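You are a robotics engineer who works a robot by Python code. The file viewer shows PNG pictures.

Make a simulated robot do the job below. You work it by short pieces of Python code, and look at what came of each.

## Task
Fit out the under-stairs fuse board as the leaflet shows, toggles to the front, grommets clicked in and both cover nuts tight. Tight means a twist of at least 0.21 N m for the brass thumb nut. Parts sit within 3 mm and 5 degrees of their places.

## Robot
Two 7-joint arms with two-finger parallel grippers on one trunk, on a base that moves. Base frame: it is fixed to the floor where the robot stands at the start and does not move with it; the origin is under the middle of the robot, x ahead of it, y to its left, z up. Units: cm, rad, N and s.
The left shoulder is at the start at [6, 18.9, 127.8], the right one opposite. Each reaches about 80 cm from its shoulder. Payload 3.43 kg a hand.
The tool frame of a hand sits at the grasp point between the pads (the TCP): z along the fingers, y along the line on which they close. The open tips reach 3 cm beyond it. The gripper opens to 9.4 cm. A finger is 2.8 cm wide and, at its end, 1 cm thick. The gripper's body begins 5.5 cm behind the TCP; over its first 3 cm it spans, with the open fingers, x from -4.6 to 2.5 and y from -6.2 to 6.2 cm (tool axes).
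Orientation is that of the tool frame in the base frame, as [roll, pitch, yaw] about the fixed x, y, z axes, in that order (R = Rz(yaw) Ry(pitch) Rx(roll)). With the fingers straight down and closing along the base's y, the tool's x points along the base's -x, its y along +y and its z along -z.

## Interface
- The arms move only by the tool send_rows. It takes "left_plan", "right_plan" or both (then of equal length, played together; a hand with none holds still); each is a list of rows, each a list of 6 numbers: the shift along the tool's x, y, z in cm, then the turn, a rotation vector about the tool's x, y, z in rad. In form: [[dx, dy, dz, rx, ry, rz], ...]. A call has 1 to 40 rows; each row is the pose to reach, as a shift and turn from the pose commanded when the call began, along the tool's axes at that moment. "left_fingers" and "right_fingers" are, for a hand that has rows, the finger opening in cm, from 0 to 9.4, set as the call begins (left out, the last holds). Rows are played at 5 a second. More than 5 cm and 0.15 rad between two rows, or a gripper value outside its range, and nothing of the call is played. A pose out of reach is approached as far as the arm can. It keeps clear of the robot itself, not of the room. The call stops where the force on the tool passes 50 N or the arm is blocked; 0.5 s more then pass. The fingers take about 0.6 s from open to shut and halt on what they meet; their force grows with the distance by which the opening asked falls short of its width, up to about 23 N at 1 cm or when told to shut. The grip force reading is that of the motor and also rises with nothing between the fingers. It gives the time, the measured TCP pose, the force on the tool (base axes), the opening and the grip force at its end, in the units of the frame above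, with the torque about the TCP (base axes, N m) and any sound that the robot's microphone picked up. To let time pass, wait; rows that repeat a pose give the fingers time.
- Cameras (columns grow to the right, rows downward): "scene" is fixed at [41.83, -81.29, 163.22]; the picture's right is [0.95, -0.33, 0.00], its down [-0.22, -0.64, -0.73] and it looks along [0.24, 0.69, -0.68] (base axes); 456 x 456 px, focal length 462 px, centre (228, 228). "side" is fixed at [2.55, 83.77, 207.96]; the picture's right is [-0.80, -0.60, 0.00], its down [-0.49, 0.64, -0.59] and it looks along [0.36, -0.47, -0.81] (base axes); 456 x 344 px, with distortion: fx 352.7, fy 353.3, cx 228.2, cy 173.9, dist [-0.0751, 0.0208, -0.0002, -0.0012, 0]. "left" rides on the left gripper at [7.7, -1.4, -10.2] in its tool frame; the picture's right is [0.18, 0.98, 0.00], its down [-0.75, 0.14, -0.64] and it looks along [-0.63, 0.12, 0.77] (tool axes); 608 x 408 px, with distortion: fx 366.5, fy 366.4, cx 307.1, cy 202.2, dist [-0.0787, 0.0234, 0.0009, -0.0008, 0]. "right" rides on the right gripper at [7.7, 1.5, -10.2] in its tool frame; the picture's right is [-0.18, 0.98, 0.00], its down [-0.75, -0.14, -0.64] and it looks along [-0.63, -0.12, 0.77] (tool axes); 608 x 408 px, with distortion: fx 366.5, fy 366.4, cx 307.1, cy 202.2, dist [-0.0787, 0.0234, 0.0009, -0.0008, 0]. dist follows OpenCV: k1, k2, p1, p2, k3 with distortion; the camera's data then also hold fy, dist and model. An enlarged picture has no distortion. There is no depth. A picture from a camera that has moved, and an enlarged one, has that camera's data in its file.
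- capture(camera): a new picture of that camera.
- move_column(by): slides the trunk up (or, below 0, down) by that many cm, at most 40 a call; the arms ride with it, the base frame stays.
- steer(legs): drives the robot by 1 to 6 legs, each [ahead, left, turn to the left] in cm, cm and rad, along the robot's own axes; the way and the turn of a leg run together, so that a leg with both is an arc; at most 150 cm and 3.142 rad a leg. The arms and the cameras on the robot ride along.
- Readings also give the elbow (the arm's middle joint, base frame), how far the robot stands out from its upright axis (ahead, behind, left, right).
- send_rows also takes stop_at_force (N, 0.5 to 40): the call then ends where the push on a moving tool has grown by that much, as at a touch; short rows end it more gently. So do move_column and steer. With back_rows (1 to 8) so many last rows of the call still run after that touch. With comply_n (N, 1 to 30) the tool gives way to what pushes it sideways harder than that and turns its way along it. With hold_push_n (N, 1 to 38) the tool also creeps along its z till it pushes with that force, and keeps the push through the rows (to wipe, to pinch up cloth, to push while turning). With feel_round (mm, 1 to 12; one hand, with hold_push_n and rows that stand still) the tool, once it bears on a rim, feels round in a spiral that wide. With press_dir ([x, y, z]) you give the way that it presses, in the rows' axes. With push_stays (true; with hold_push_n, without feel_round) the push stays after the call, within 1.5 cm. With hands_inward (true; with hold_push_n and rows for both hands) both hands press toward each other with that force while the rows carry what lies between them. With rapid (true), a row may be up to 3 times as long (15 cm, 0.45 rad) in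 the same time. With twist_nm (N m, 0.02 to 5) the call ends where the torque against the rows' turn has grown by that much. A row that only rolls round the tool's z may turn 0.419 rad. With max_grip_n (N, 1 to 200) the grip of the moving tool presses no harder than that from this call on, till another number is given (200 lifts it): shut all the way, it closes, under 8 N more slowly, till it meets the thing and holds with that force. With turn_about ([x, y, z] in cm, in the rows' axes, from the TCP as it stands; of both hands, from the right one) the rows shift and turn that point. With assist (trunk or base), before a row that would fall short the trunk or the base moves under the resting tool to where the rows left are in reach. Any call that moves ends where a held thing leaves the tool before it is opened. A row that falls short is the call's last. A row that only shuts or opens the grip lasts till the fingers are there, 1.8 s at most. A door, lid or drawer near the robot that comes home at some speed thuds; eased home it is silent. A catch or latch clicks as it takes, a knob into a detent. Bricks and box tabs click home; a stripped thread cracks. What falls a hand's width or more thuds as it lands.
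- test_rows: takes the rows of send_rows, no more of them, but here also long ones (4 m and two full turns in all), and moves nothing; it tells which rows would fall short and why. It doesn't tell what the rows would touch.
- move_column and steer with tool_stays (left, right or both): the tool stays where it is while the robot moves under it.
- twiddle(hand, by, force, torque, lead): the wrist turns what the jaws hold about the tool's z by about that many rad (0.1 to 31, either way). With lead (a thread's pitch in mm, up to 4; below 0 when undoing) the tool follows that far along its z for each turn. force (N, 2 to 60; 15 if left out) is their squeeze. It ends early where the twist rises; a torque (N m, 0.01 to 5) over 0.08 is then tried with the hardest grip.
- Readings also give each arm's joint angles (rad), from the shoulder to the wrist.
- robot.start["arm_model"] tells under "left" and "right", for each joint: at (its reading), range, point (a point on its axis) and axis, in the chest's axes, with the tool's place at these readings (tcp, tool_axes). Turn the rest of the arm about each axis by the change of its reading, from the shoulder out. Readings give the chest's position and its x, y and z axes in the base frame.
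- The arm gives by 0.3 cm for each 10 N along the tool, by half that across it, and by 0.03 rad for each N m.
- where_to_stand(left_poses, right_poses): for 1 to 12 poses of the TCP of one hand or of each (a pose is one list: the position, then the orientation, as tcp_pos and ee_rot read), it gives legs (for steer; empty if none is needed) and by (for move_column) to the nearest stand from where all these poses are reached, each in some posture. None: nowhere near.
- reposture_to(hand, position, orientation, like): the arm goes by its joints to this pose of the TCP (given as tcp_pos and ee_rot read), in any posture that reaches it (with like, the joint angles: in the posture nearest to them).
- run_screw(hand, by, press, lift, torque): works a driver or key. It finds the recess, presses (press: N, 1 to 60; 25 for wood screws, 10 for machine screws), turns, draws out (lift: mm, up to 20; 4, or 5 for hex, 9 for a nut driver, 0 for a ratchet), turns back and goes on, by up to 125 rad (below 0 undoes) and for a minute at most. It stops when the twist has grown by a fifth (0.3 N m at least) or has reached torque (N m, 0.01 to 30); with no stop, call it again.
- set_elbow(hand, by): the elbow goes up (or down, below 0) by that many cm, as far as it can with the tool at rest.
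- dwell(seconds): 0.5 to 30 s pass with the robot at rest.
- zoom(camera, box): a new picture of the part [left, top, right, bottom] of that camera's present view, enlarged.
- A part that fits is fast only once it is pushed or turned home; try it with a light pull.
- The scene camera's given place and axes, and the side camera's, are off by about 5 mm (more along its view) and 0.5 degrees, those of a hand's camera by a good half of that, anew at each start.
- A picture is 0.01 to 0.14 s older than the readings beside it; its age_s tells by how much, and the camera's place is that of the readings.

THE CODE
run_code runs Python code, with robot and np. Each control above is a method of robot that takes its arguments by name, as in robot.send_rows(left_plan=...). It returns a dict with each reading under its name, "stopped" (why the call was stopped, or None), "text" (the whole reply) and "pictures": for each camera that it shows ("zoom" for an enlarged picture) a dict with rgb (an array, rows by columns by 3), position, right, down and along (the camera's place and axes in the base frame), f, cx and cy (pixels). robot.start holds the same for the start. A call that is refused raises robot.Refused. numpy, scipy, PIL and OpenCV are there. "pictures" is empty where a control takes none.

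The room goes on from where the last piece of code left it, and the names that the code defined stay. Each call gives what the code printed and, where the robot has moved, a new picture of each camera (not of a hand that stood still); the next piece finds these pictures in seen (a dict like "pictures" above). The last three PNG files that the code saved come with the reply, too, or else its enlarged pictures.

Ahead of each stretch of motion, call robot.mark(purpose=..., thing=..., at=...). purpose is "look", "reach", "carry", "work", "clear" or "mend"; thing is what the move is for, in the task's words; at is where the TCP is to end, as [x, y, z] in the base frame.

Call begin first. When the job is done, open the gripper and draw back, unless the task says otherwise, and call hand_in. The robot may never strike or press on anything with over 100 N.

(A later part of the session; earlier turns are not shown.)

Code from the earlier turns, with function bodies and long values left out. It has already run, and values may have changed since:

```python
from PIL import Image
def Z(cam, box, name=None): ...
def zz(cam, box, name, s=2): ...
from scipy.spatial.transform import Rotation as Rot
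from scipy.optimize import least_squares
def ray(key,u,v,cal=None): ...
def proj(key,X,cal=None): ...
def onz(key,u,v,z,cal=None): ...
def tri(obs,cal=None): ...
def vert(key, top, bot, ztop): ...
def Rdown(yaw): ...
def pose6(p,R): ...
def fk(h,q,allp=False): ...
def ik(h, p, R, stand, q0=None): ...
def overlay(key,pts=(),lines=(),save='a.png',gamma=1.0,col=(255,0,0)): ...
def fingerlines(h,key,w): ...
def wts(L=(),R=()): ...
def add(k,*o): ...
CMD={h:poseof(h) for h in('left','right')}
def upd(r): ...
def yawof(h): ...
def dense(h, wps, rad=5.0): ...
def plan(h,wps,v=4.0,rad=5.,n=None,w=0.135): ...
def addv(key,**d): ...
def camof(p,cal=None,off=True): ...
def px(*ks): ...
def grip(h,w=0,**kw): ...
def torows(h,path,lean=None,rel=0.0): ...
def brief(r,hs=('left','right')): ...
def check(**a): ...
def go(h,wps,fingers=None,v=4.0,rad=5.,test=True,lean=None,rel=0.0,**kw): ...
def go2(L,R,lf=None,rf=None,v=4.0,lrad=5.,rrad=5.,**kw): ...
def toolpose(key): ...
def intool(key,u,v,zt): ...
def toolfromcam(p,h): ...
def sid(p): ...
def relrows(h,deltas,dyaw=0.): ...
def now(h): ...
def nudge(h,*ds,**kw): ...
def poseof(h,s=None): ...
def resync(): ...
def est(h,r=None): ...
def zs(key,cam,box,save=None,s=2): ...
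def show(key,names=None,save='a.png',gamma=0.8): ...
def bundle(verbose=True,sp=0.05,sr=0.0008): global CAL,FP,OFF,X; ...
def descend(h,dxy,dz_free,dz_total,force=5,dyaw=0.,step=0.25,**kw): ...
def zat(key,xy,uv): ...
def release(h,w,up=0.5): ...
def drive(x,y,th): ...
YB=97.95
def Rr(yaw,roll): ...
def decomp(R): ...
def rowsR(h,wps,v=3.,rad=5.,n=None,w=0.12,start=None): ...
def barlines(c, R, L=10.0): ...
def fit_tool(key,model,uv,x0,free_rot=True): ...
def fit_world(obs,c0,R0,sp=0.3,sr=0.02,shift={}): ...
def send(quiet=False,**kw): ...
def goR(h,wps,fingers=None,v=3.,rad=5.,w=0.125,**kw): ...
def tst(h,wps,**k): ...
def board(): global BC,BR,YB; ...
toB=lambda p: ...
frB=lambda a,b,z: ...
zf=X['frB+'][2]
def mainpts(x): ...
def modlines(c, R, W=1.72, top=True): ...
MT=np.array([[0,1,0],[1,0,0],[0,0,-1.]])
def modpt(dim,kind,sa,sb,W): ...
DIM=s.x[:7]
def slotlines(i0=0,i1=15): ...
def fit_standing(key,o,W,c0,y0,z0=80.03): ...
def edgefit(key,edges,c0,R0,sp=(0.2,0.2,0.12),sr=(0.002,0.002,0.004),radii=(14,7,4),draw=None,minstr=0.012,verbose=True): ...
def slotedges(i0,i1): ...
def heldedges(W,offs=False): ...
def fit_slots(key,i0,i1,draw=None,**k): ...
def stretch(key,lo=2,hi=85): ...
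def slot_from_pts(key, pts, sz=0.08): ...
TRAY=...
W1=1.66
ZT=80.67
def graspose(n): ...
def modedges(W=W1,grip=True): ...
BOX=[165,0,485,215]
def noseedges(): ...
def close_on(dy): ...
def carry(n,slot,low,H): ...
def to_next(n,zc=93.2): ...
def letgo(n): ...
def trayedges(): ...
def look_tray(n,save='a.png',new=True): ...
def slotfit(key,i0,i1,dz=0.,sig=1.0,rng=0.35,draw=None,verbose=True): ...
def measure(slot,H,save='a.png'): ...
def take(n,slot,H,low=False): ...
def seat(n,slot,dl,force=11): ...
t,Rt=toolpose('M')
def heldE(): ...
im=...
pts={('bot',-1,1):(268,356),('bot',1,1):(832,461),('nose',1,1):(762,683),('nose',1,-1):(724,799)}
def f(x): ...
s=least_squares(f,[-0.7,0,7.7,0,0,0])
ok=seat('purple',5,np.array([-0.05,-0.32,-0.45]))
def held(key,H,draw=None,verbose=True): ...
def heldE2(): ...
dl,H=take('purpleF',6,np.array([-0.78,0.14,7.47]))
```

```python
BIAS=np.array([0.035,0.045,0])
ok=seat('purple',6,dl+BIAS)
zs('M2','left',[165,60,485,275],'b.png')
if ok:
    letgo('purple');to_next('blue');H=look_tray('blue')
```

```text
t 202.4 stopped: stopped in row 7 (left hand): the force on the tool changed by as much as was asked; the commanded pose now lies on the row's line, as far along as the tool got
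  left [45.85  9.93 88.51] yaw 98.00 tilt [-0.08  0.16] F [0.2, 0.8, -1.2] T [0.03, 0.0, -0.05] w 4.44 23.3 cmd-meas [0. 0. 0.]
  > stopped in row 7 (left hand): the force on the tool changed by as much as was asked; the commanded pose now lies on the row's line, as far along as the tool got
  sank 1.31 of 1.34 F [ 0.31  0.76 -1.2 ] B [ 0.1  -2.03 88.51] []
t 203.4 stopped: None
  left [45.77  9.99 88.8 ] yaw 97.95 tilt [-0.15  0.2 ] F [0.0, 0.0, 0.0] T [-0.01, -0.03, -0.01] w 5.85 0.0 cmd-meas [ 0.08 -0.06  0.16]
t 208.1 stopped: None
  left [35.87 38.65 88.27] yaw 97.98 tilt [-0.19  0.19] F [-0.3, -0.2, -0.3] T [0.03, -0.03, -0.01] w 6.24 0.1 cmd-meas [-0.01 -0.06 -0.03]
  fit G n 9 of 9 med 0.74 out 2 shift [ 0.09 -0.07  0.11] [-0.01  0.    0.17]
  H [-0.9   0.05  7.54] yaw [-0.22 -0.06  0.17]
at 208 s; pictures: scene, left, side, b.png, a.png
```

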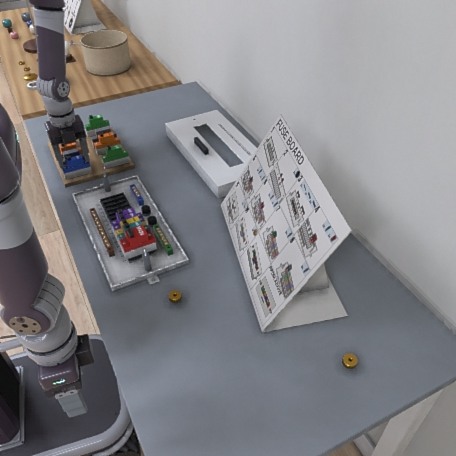

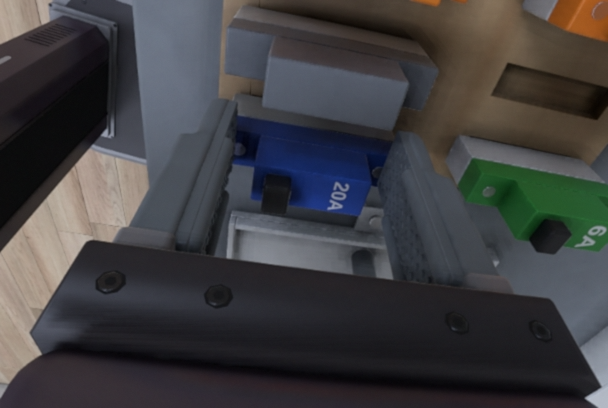

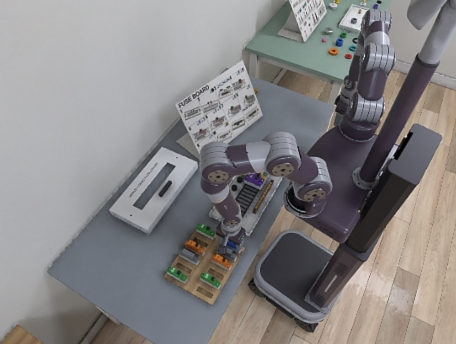

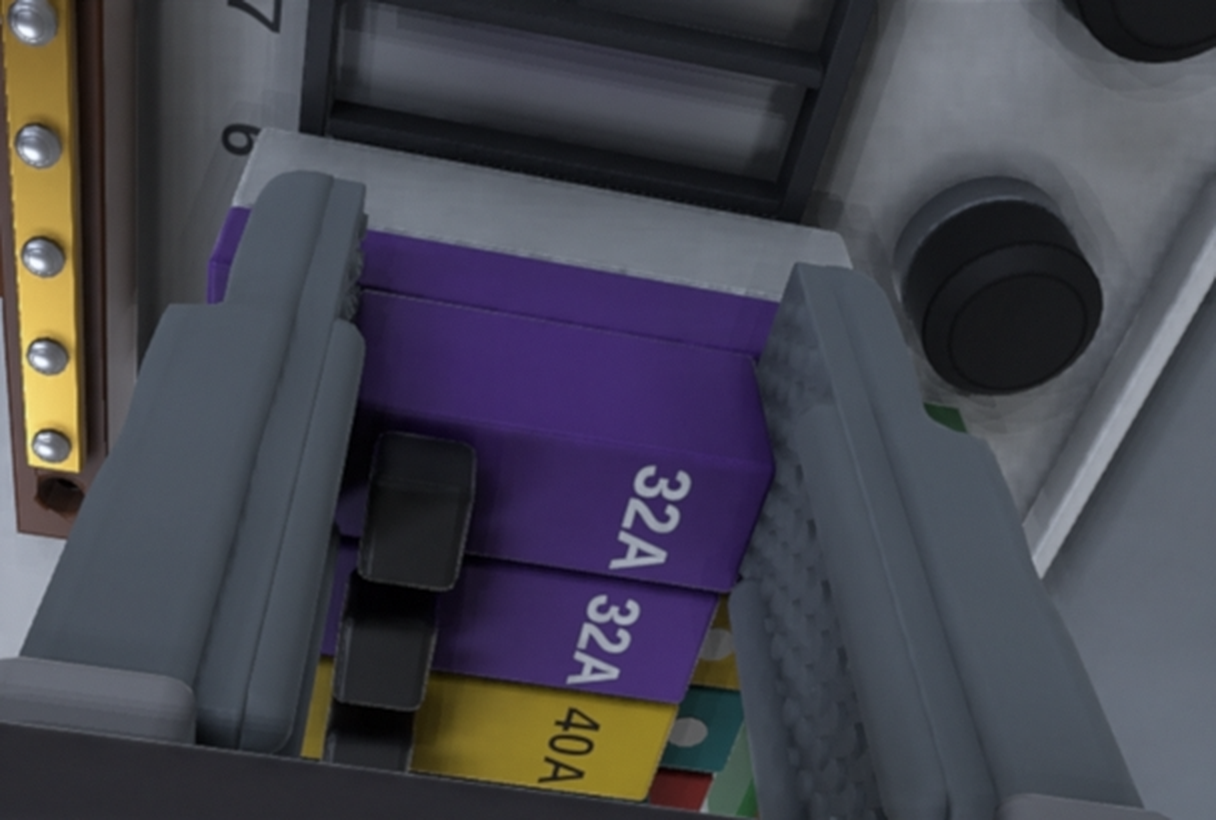

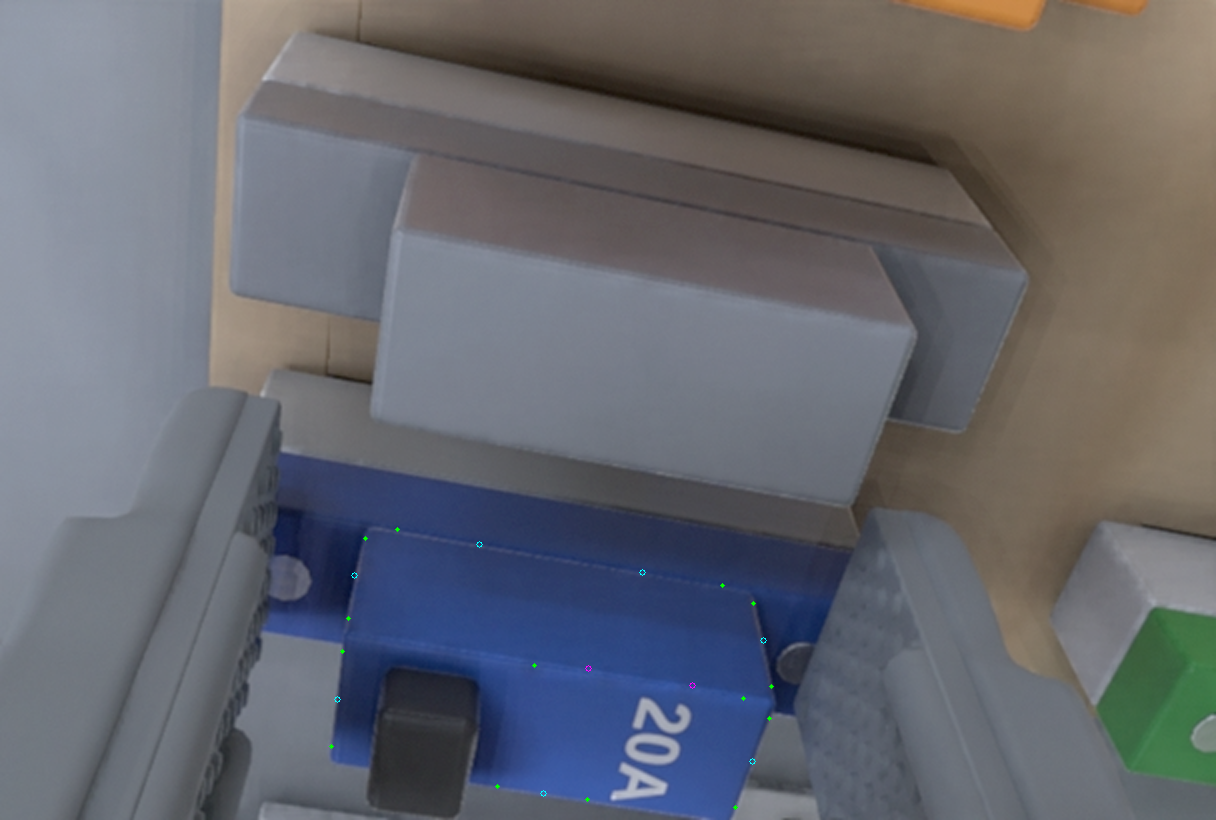

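```python
carry0=carry
def carry(n,slot,low,H):
    if low!='front': return carry0(n,slot,low,H)
    a,b=TRAY[n];bs=-13.5+1.8*slot;t=CMD['left'][0]
    Q=lambda a_,b_,zfoot:tuple(frB(a_-H[1],b_-H[0],zfoot+H[2]))+(YB,)
    zh=zf+0.75;zl=83.9
    w=[(t[0],t[1],t[2]+zl-ZT,YB),Q(-6.4,18,zl),Q(-6.2,13.2,zl)]
    if bs<6: w+=[Q(0,bs+4,zl),Q(0,bs+0.4,zl-0.3),Q(0,bs+0.35,zh)];rad=[1.4,3,2,3,1]
    else: w+=[Q(0,bs+0.5,zl-0.2),Q(0,bs+0.35,zh)];rad=[1.4,3,1.5,1]
    robot.mark(purpose='carry',thing=n+' module',at=[float(v) for v in Q(0,bs,80.95)[:3]])
    return goR('left',w,v=2.4,rad=rad)
dl,H=take('blue',7,np.array([-0.87,0.03,7.52]),low='front')
```

```text
t 209.0 stopped: None
  left [35.88 38.68 88.24] yaw 97.94 tilt [0.11 0.08] F [0.4, -0.2, 1.5] T [-0.01, 0.04, -0.01] w 4.47 23.1 cmd-meas [-0.02 -0.1   0.  ]
  > left_mean force: [-0.08, 0.11, 0.58]
  > right_mean force: [0.07, 0.01, -0.04]
t 213.5 stopped: None
  left [45.29 12.26 89.75] yaw 97.95 tilt [0.05 0.14] F [-0.5, -0.5, -1.4] T [-0.04, -0.03, 0.03] w 4.47 22.8 cmd-meas [ 0.09 -0.01  0.02]
  fit M n 13 of 13 med 0.11 out 0 shift [-0.02  0.03  0.08] [0.26 0.23 0.01]
  slots M off(a,b) [-0.07 -0.14] dz 0.06 parts [11.7 15.3 24. ]
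  h [-0.84 -0.02  7.44] rot [0.38 0.14 0.02] delta [ 0.09 -0.51 -0.75] cmdB [-0.05  0.33 89.77]
at 213 s; pictures: scene, left, side, a.png
```

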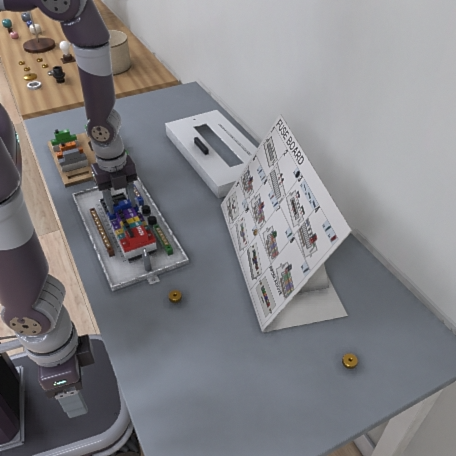

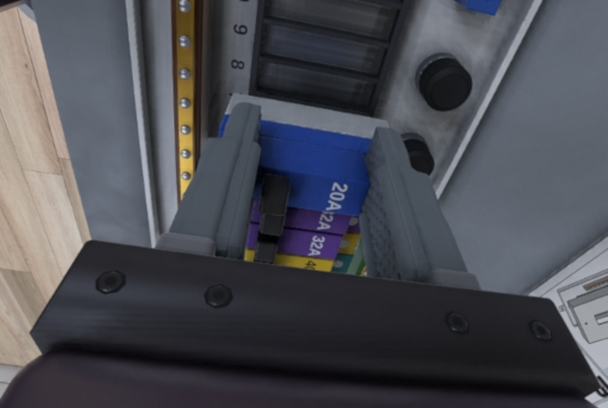

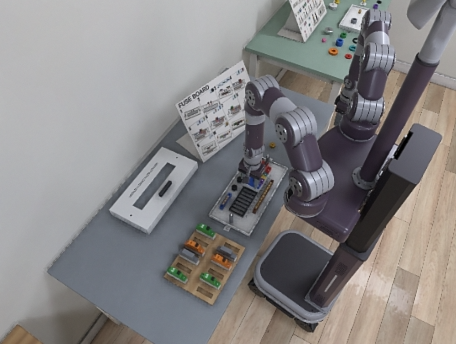

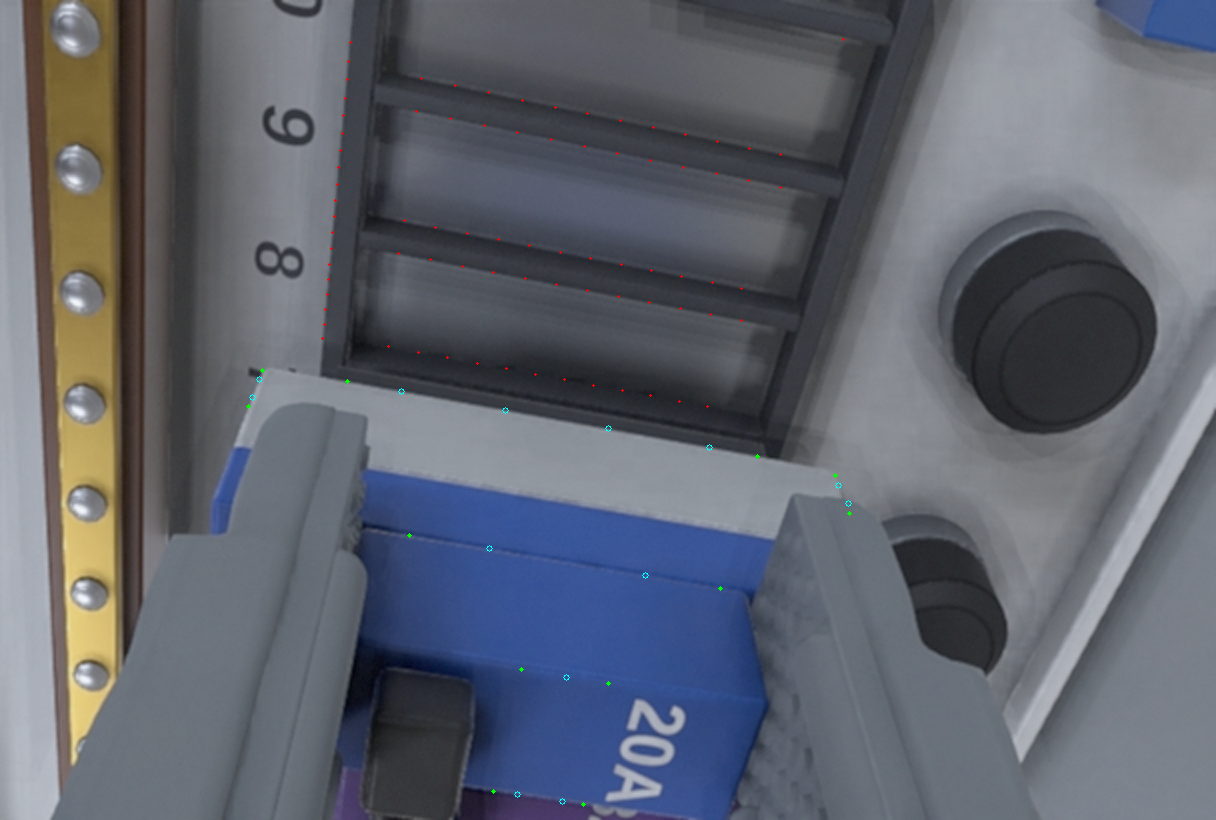

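```python
BIAS=np.array([0.025,0.06,0])
ok=seat('blue',7,dl+BIAS)
zs('M2','left',[165,60,485,275],'b.png')
if ok:
    letgo('blue');to_next('orangeB');H=look_tray('orangeB')
```

```text
t 215.4 stopped: stopped in row 7 (left hand): the force on the tool changed by as much as was asked; the commanded pose now lies on the row's line, as far along as the tool got
  left [45.55 11.85 88.61] yaw 97.90 tilt [0.13 0.17] F [-0.5, 0.2, -1.1] T [-0.02, 0.02, 0.01] w 4.47 22.4 cmd-meas [0. 0. 0.]
  > stopped in row 7 (left hand): the force on the tool changed by as much as was asked; the commanded pose now lies on the row's line, as far along as the tool got
  sank 1.15 of 1.31 F [-0.47  0.27 -1.1 ] B [ 0.07 -0.09 88.61] []
t 216.1 stopped: None
  left [45.52 11.81 88.94] yaw 97.86 tilt [ 0.05 -0.28] F [-1.1, 1.2, -0.5] T [0.0, -0.02, 0.03] w 5.85 0.1 cmd-meas [0.03 0.04 0.11]
t 220.2 stopped: None
  left [46.31 48.09 88.18] yaw 97.88 tilt [-0.1  -0.29] F [0.0, 0.4, -0.2] T [0.0, 0.03, -0.03] w 6.23 0.1 cmd-meas [-0.03  0.    0.03]
  fit G n 9 of 9 med 0.74 out 2 shift [0.07 0.06 0.08] [-0.01  0.    0.19]
  H [-0.61 -0.03  7.49] yaw [ 0.25 -0.13  0.2 ]
at 220 s; pictures: scene, left, side, b.png, a.png
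```

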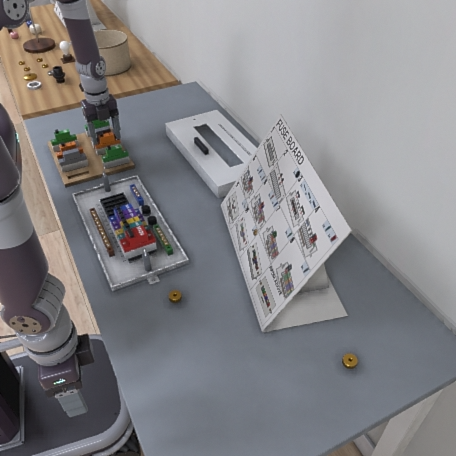

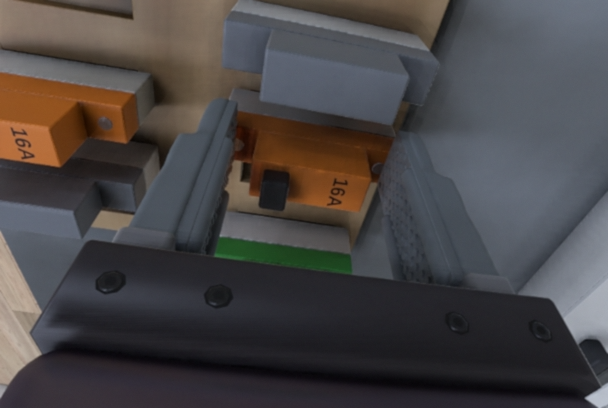

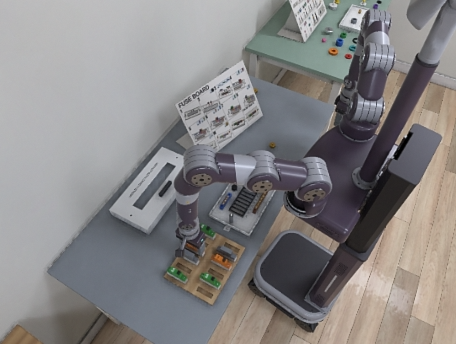

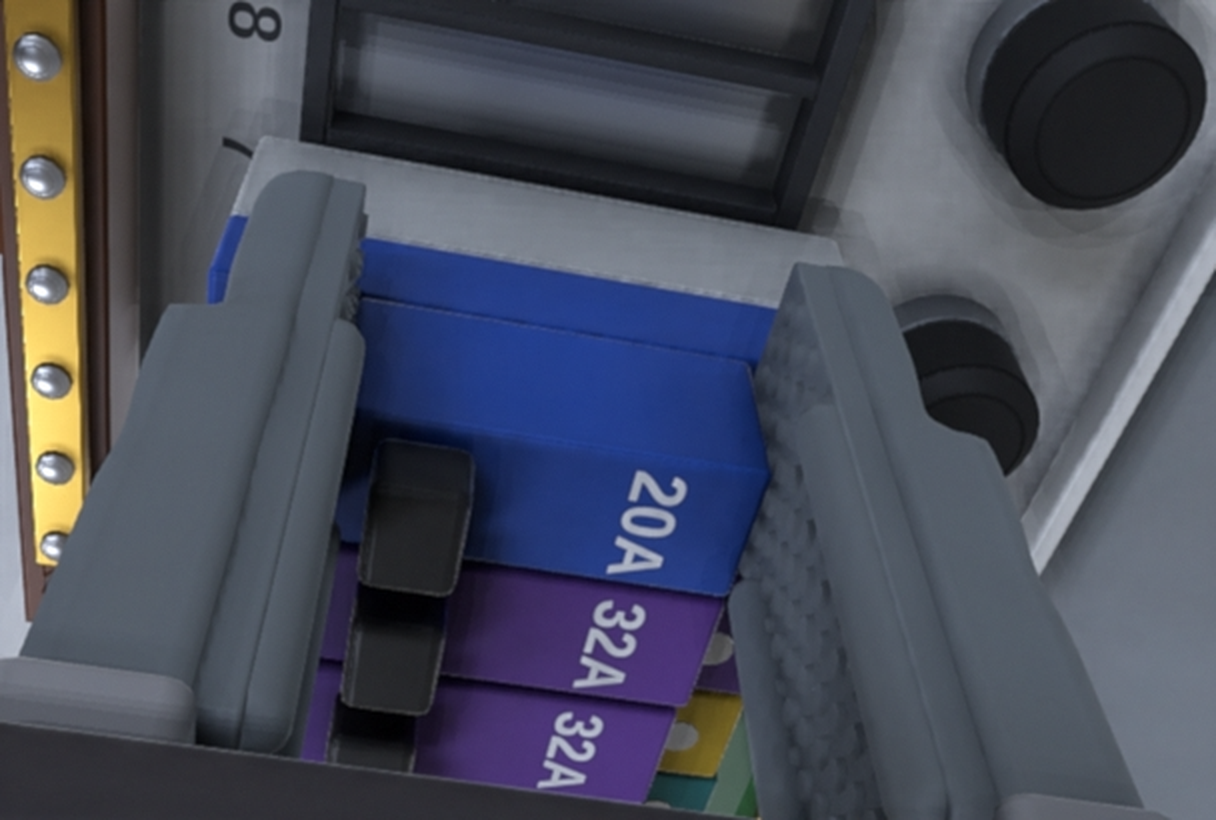

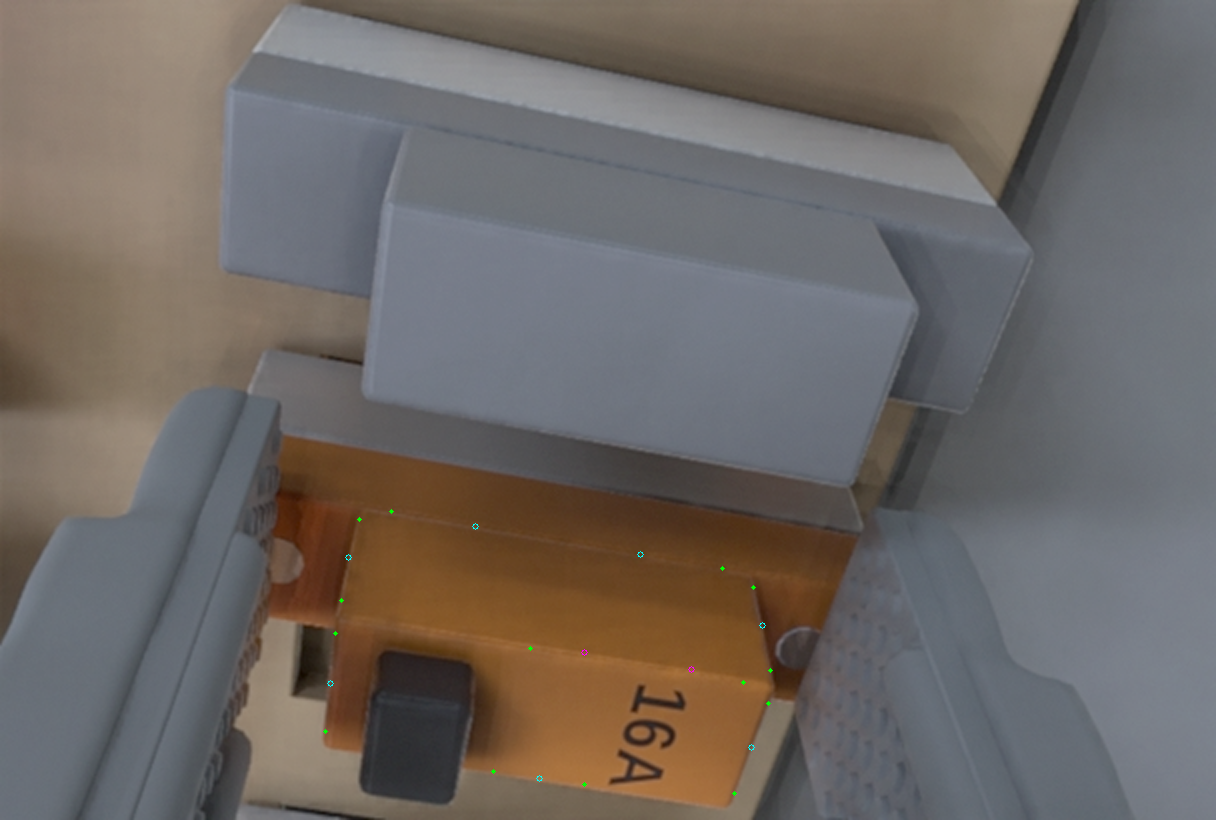

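```python
carry1=carry
def carry(n,slot,low,H):
    if low!=True: return carry1(n,slot,low,H)
    a,b=TRAY[n];bs=-13.5+1.8*slot;t=CMD['left'][0]
    Q=lambda a_,b_,zfoot:tuple(frB(a_-H[1],b_-H[0],zfoot+H[2]))+(YB,)
    zh=zf+0.75;zl=83.9
    w=[(t[0],t[1],t[2]+2.9,YB),Q(15.0,b,zl-0.2),Q(15.0,min(b-6,22),zl)]
    if bs<6: w+=[Q(0,min(11,bs+7),zl),Q(0,bs+0.45,zl-0.2),Q(0,bs+0.35,zh)];rad=[1.4,1.5,6,4,1]
    else: w+=[Q(8,bs+1.2,zl),Q(0,bs+0.6,zl),Q(0,bs+0.35,zh)];rad=[1.4,1.5,4,3,0.8]
    robot.mark(purpose='carry',thing=n+' module',at=[float(v) for v in Q(0,bs,80.95)[:3]])
    return goR('left',w,v=2.4,rad=rad)
H=np.array([-0.6,-0.03,7.5])
# clearance of the planned path from stud+ and the green module at (5.8,27)
def clear_test(w,rad,H,obst):
    rows,path=rowsR('left',[tuple(x)+(0,) for x in w],v=0.3,rad=rad);F=np.array([toB(p[:3])+[H[1],H[0],-H[2]] for p in path])
    for nm,(a0,a1,b0,b1,zt) in obst.items():
        da=np.maximum(np.maximum(a0-(F[:,0]+3.9),(F[:,0]-3.9)-a1),0);db=np.maximum(np.maximum(b0-(F[:,1]+0.85),(F[:,1]-0.85)-b1),0);dz=np.maximum(F[:,2]-zt,0)
        print(nm,np.sqrt(da**2+db**2+dz**2).min().round(2),end='; ')
Q=lambda a_,b_,zfoot:tuple(frB(a_-H[1],b_-H[0],zfoot+H[2]))+(YB,);t=CMD['left'][0];zl=83.9;bs=0.9
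clear_test([(t[0],t[1],t[2]+2.9,YB),Q(15.0,35,zl-0.2),Q(15.0,22,zl),Q(0,bs+7,zl),Q(0,bs+0.45,zl-0.2),Q(0,bs+0.35,82.26)],[1.4,1.5,6,4,1],H,{'stud':(-0.8,0.8,16,17.6,87.4),'green1':(1.9,9.7,26.1,27.9,88.1),'prev':(-3.9,3.9,-1.8,-0.07,88.3),'bar':(4.5,8,-15,15,82.9)})
print(toB(X['cvF+']),toB(X['cvF-']))
dl,H=take('orangeB',8,H,low=True)
```

```text
stud 2.06; green1 1.14; prev 0.47; bar 0.6; [25.92 37.79 84.26] [26.67 -0.16 84.26]
t 221.2 stopped: None
  left [46.22 47.93 88.04] yaw 97.84 tilt [ 0.19 -0.38] F [-0.4, 0.2, 0.2] T [0.02, 0.04, 0.02] w 4.44 23.5 cmd-meas [0.05 0.16 0.16]
  > left_mean force: [0.12, 0.28, 0.41]
  > right_mean force: [0.01, 0.22, 0.17]
t 227.3 stopped: None
  left [45.34 13.74 89.68] yaw 97.98 tilt [0.  0.1] F [-1.5, 0.1, -1.2] T [0.06, 0.02, 0.02] w 4.44 23.4 cmd-meas [-0.08  0.02  0.06]
  fit M n 13 of 13 med 0.33 out 0 shift [-0.01  0.07  0.13] [ 0.63  0.12 -0.03]
  slots M off(a,b) [-0.03 -0.01] dz 0.08 parts [15.4 17.7 24.3]
  h [-0.52 -0.01  7.37] rot [ 0.67  0.02 -0.04] delta [-0.13 -0.4  -0.78] cmdB [ 0.04  1.83 89.73]
at 227 s; pictures: scene, left, side, a.png
```

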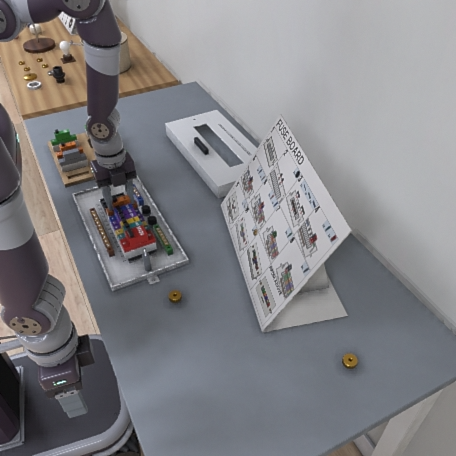

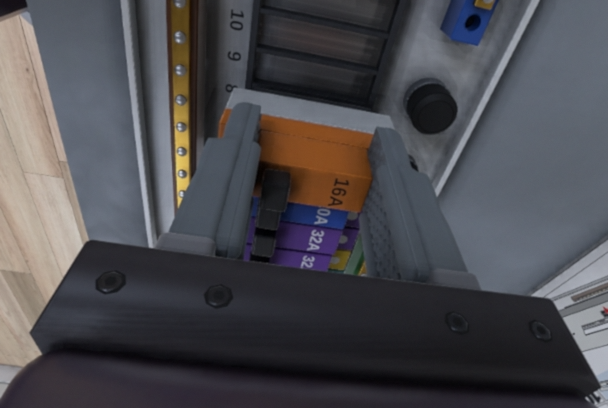

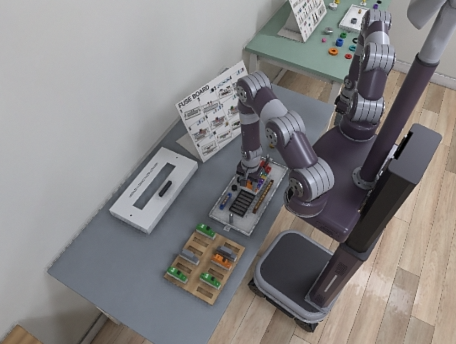

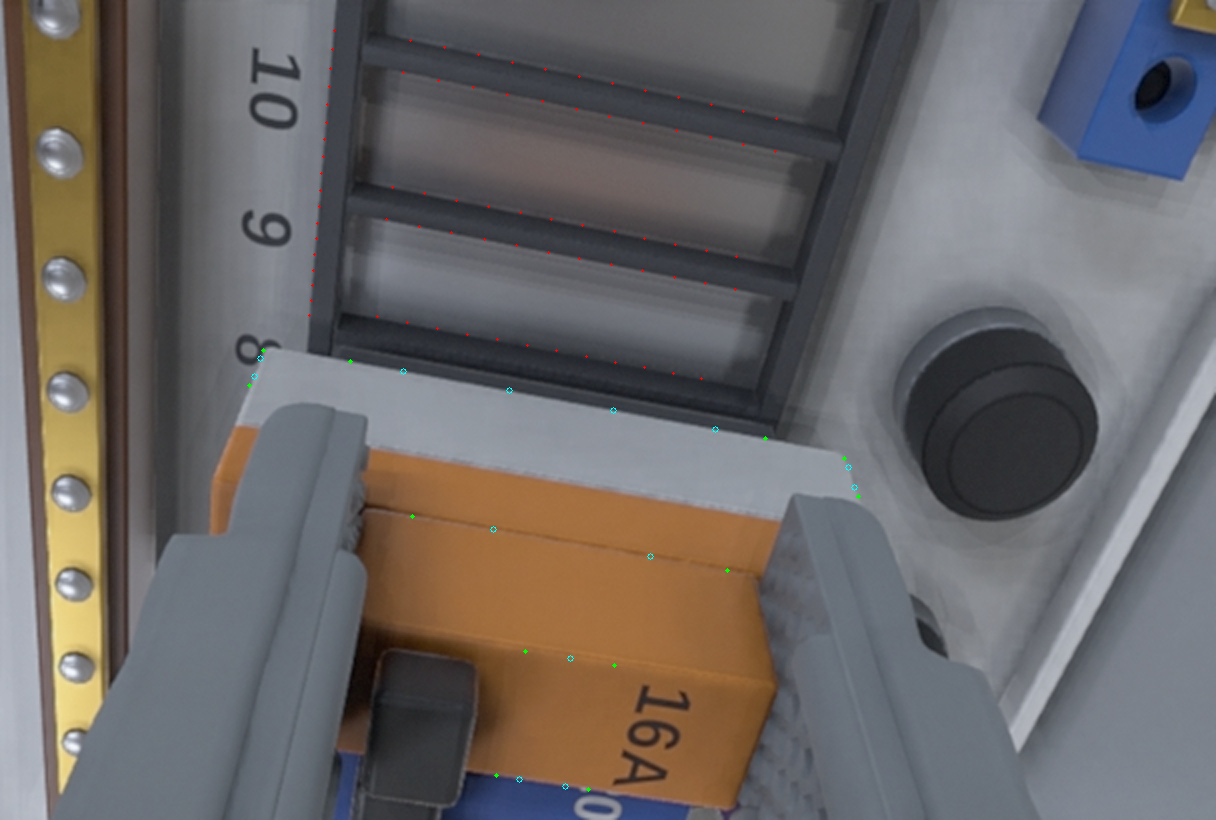

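```python
ok=seat('orange',8,dl+BIAS)
zs('M2','left',[165,60,485,275],'b.png')
if ok:
    letgo('orange');to_next('orangeF');H=look_tray('orangeF')
```

```text
t 229.2 stopped: stopped in row 7 (left hand): the force on the tool changed by as much as was asked; the commanded pose now lies on the row's line, as far along as the tool got
  left [45.28 13.44 88.5 ] yaw 97.89 tilt [ 0.01 -0.32] F [-0.7, 0.1, -1.1] T [-0.05, -0.04, 0.0] w 4.44 22.4 cmd-meas [0. 0. 0.]
  > stopped in row 7 (left hand): the force on the tool changed by as much as was asked; the commanded pose now lies on the row's line, as far along as the tool got
  sank 1.27 of 1.34 F [-0.68  0.2  -1.1 ] B [ 0.01  1.52 88.5 ] []
t 229.8 stopped: None
  left [45.2  13.49 88.91] yaw 97.89 tilt [ 0.03 -0.22] F [0.5, -0.9, 0.5] T [-0.01, -0.01, 0.0] w 5.82 0.0 cmd-meas [ 0.07 -0.05  0.04]
t 234.1 stopped: None
  left [34.39 46.43 88.06] yaw 97.95 tilt [-0.07 -0.12] F [0.5, -0.1, 0.2] T [-0.03, -0.02, -0.01] w 6.25 0.0 cmd-meas [0.23 0.03 0.11]
  fit G n 9 of 9 med 0.71 out 0 shift [-0.03  0.01  0.07] [0.01 0.   0.02]
  H [-0.68  0.33  7.34] yaw [ 0.11 -0.03  0.08]
at 234 s; pictures: scene, left, side, b.png, a.png
```

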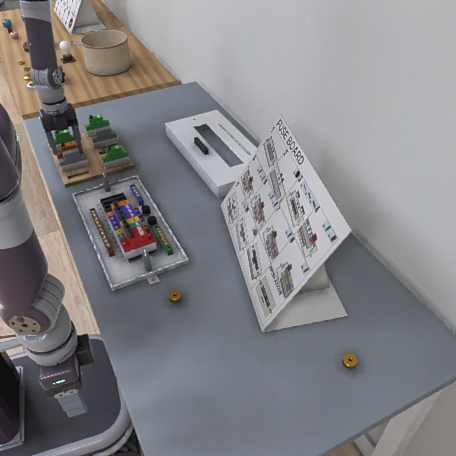

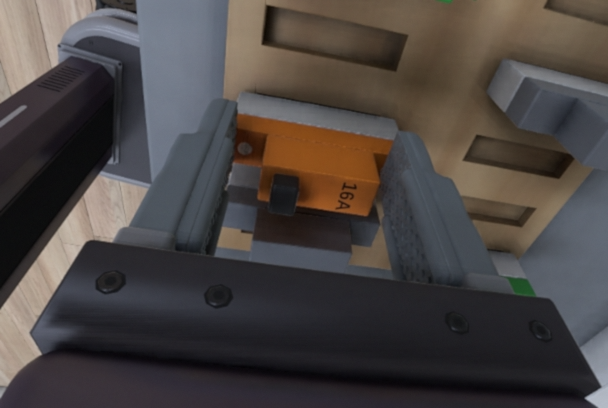

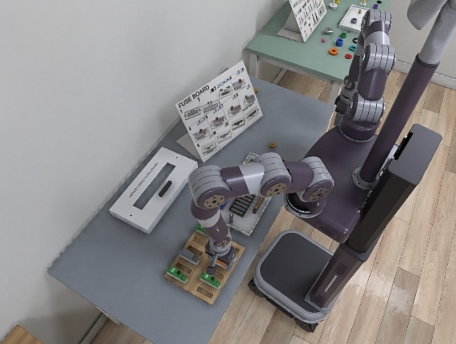

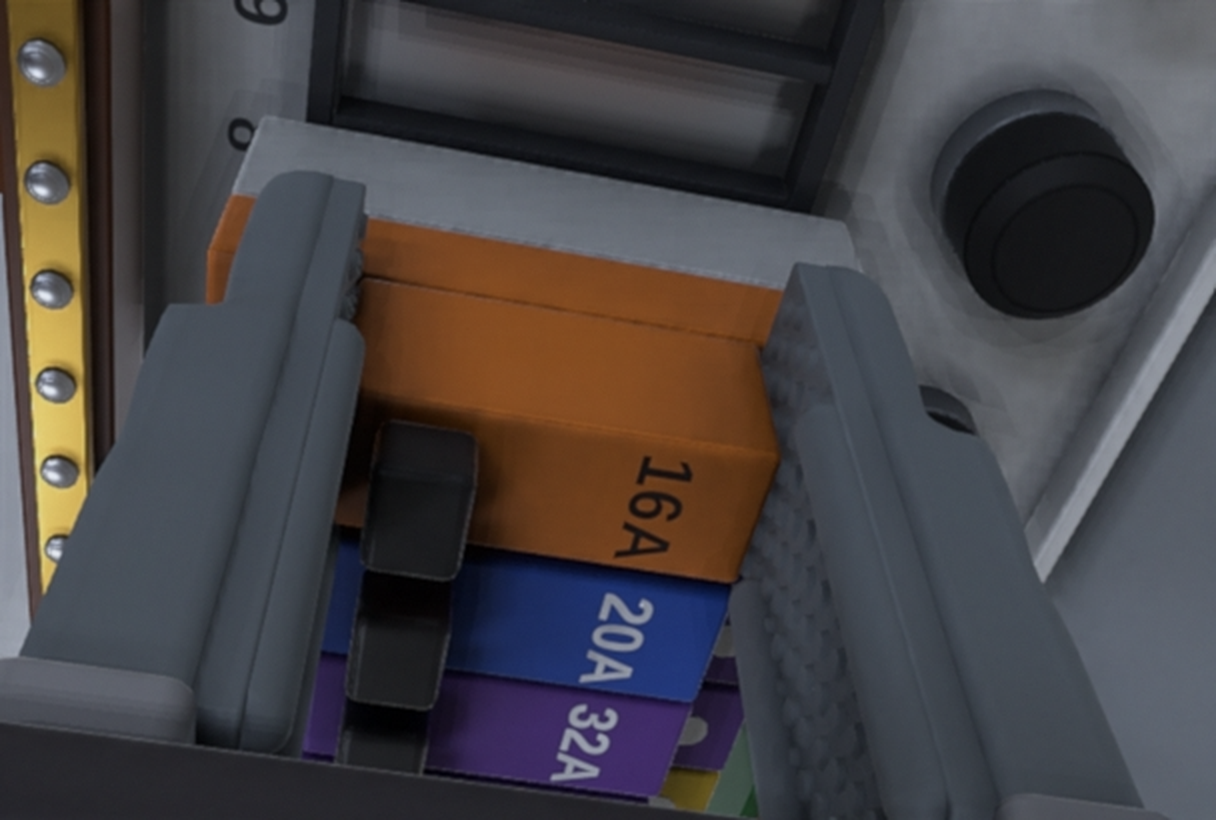

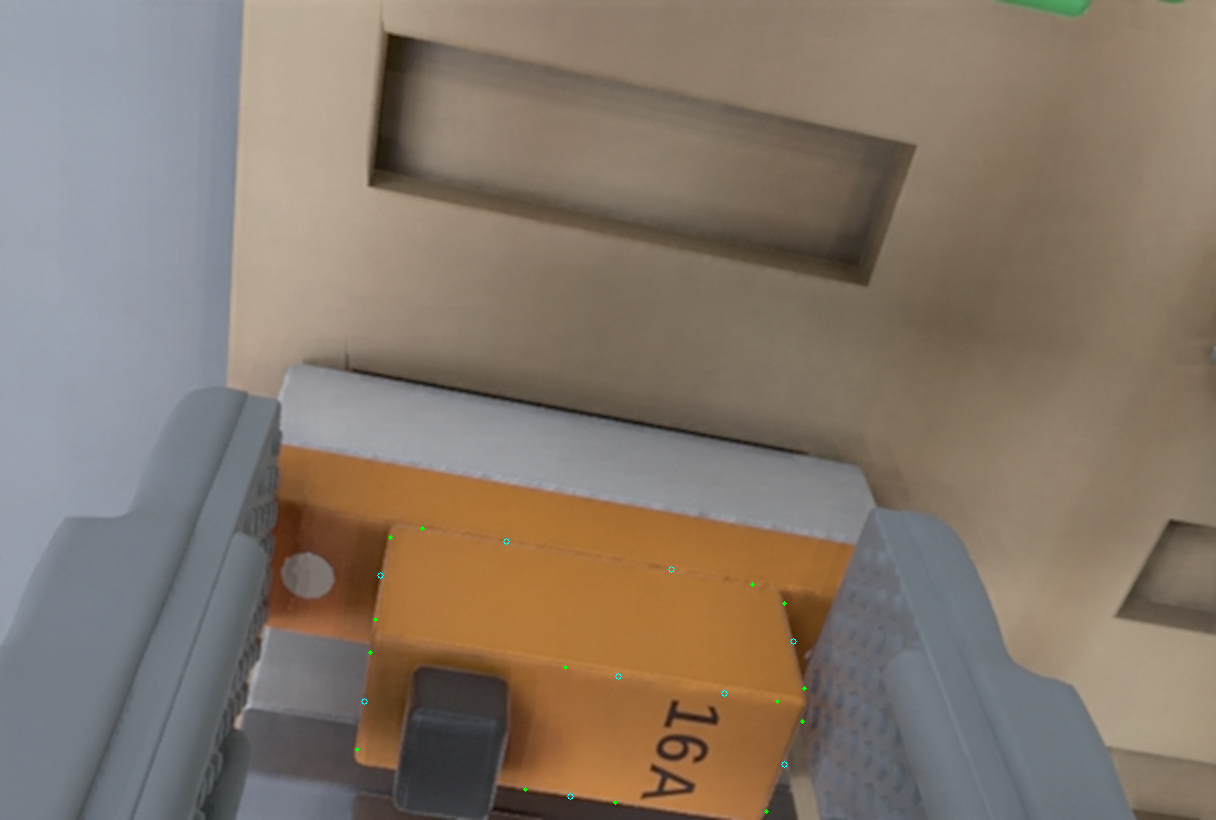

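```python
dl,H=take('orangeF',9,np.array([-0.72,0.4,7.42]))
```

```text
t 235.0 stopped: None
  left [34.89 46.46 88.02] yaw 97.90 tilt [-0.14 -0.12] F [-0.7, 0.3, 1.8] T [-0.02, -0.03, 0.0] w 4.42 22.6 cmd-meas [0.   0.04 0.14]
t 240.3 stopped: None
  left [44.93 15.73 89.59] yaw 97.86 tilt [ 0.25 -0.03] F [-0.4, 0.4, -0.8] T [-0.01, -0.05, 0.02] w 4.42 22.5 cmd-meas [-0.01 -0.05  0.06]
  fit M n 13 of 13 med 0.14 out 0 shift [-0.06  0.06  0.05] [ 0.43  0.1  -0.01]
  slots M off(a,b) [0.07 0.03] dz -0.01 parts [16.8 17.7 24. ]
  h [-0.65 -0.01  7.37] rot [ 0.43 -0.19 -0.13] delta [ 0.05 -0.45 -0.7 ] cmdB [-0.03  3.79 89.65]
at 240 s; pictures: scene, left, side, a.png
```

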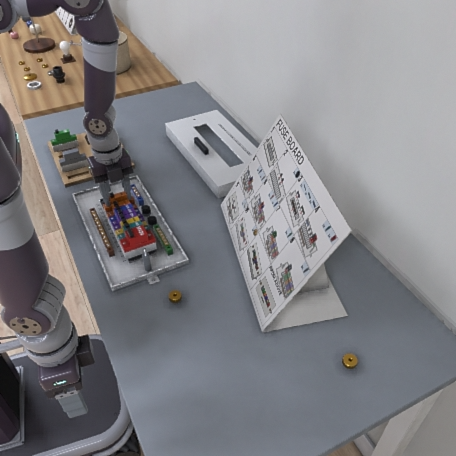

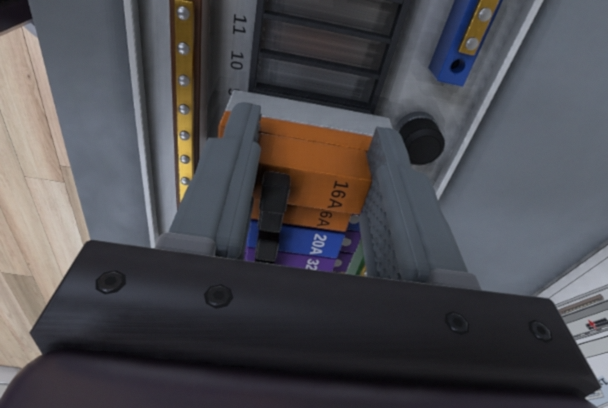

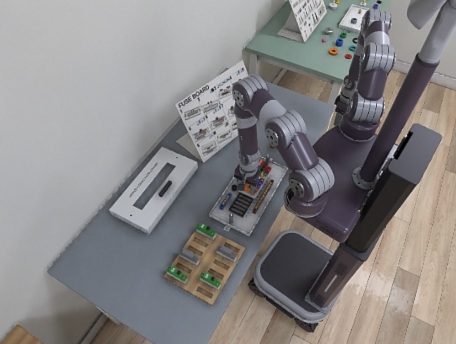

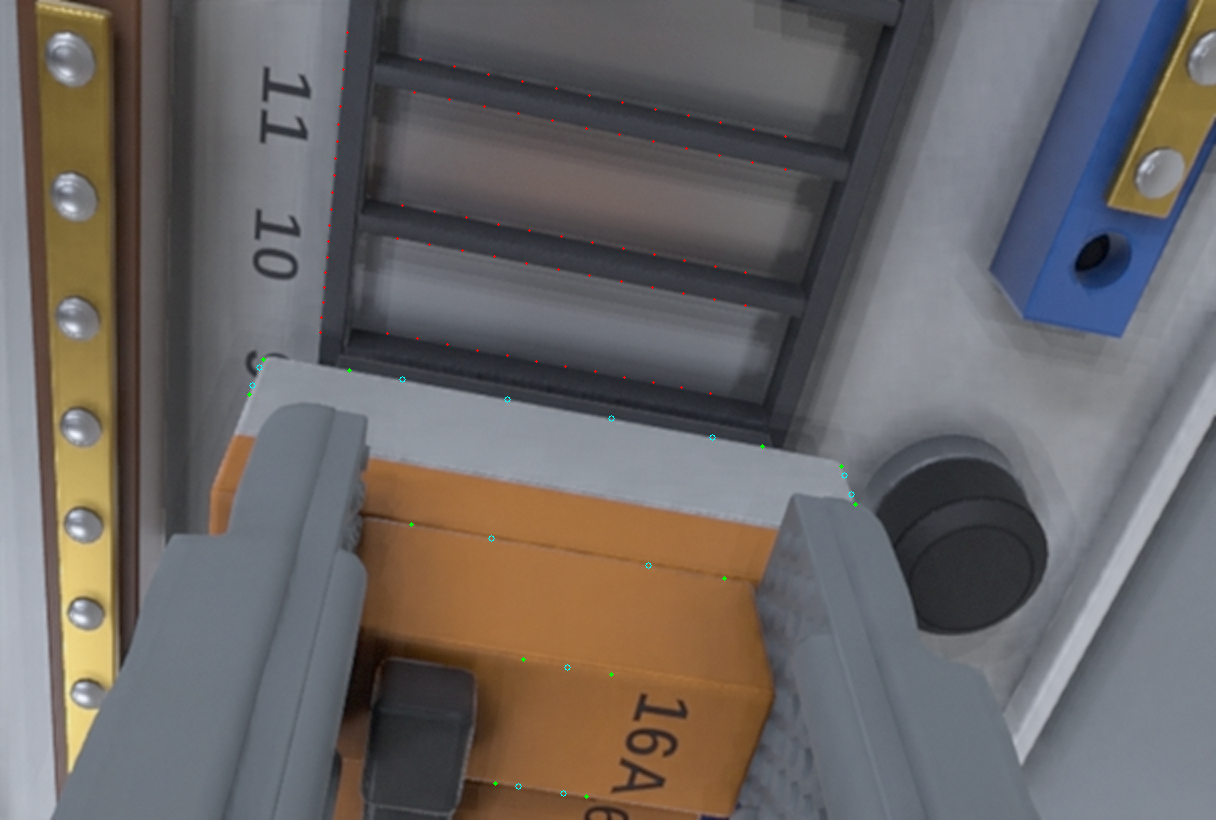

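```python
BIAS=np.array([0.01,0.055,0])
ok=seat('orange',9,dl+BIAS)
zs('M2','left',[165,60,485,275],'b.png')
if ok:
    letgo('orange');to_next('green1');H=look_tray('green1')
```

```text
t 242.2 stopped: stopped in row 7 (left hand): the force on the tool changed by as much as was asked; the commanded pose now lies on the row's line, as far along as the tool got
  left [45.08 15.34 88.45] yaw 97.89 tilt [-0.06 -0.29] F [0.1, -0.4, -0.6] T [-0.1, -0.01, 0.02] w 4.42 22.5 cmd-meas [0. 0. 0.]
  > stopped in row 7 (left hand): the force on the tool changed by as much as was asked; the commanded pose now lies on the row's line, as far along as the tool got
  sank 1.21 of 1.26 F [ 0.04 -0.41 -0.6 ] B [ 0.08  3.43 88.45] []
t 242.8 stopped: None
  left [45.06 15.37 88.92] yaw 97.86 tilt [-0.06 -0.3 ] F [0.2, 0.4, 1.9] T [-0.01, 0.03, -0.01] w 5.83 0.0 cmd-meas [ 0.02 -0.03 -0.02]
t 246.2 stopped: None
  left [47.26 40.08 88.21] yaw 97.90 tilt [-0.07 -0.03] F [-0.1, 0.3, 0.1] T [0.03, 0.03, 0.0] w 6.23 0.0 cmd-meas [0.07 0.06 0.01]
  fit G n 9 of 9 med 1.45 out 2 shift [ 0.03 -0.    0.01] [-0.01  0.    0.22]
  H [-0.66  0.14  7.57] yaw [-0.02  0.    0.31]
at 246 s; pictures: scene, left, side, b.png, a.png
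```

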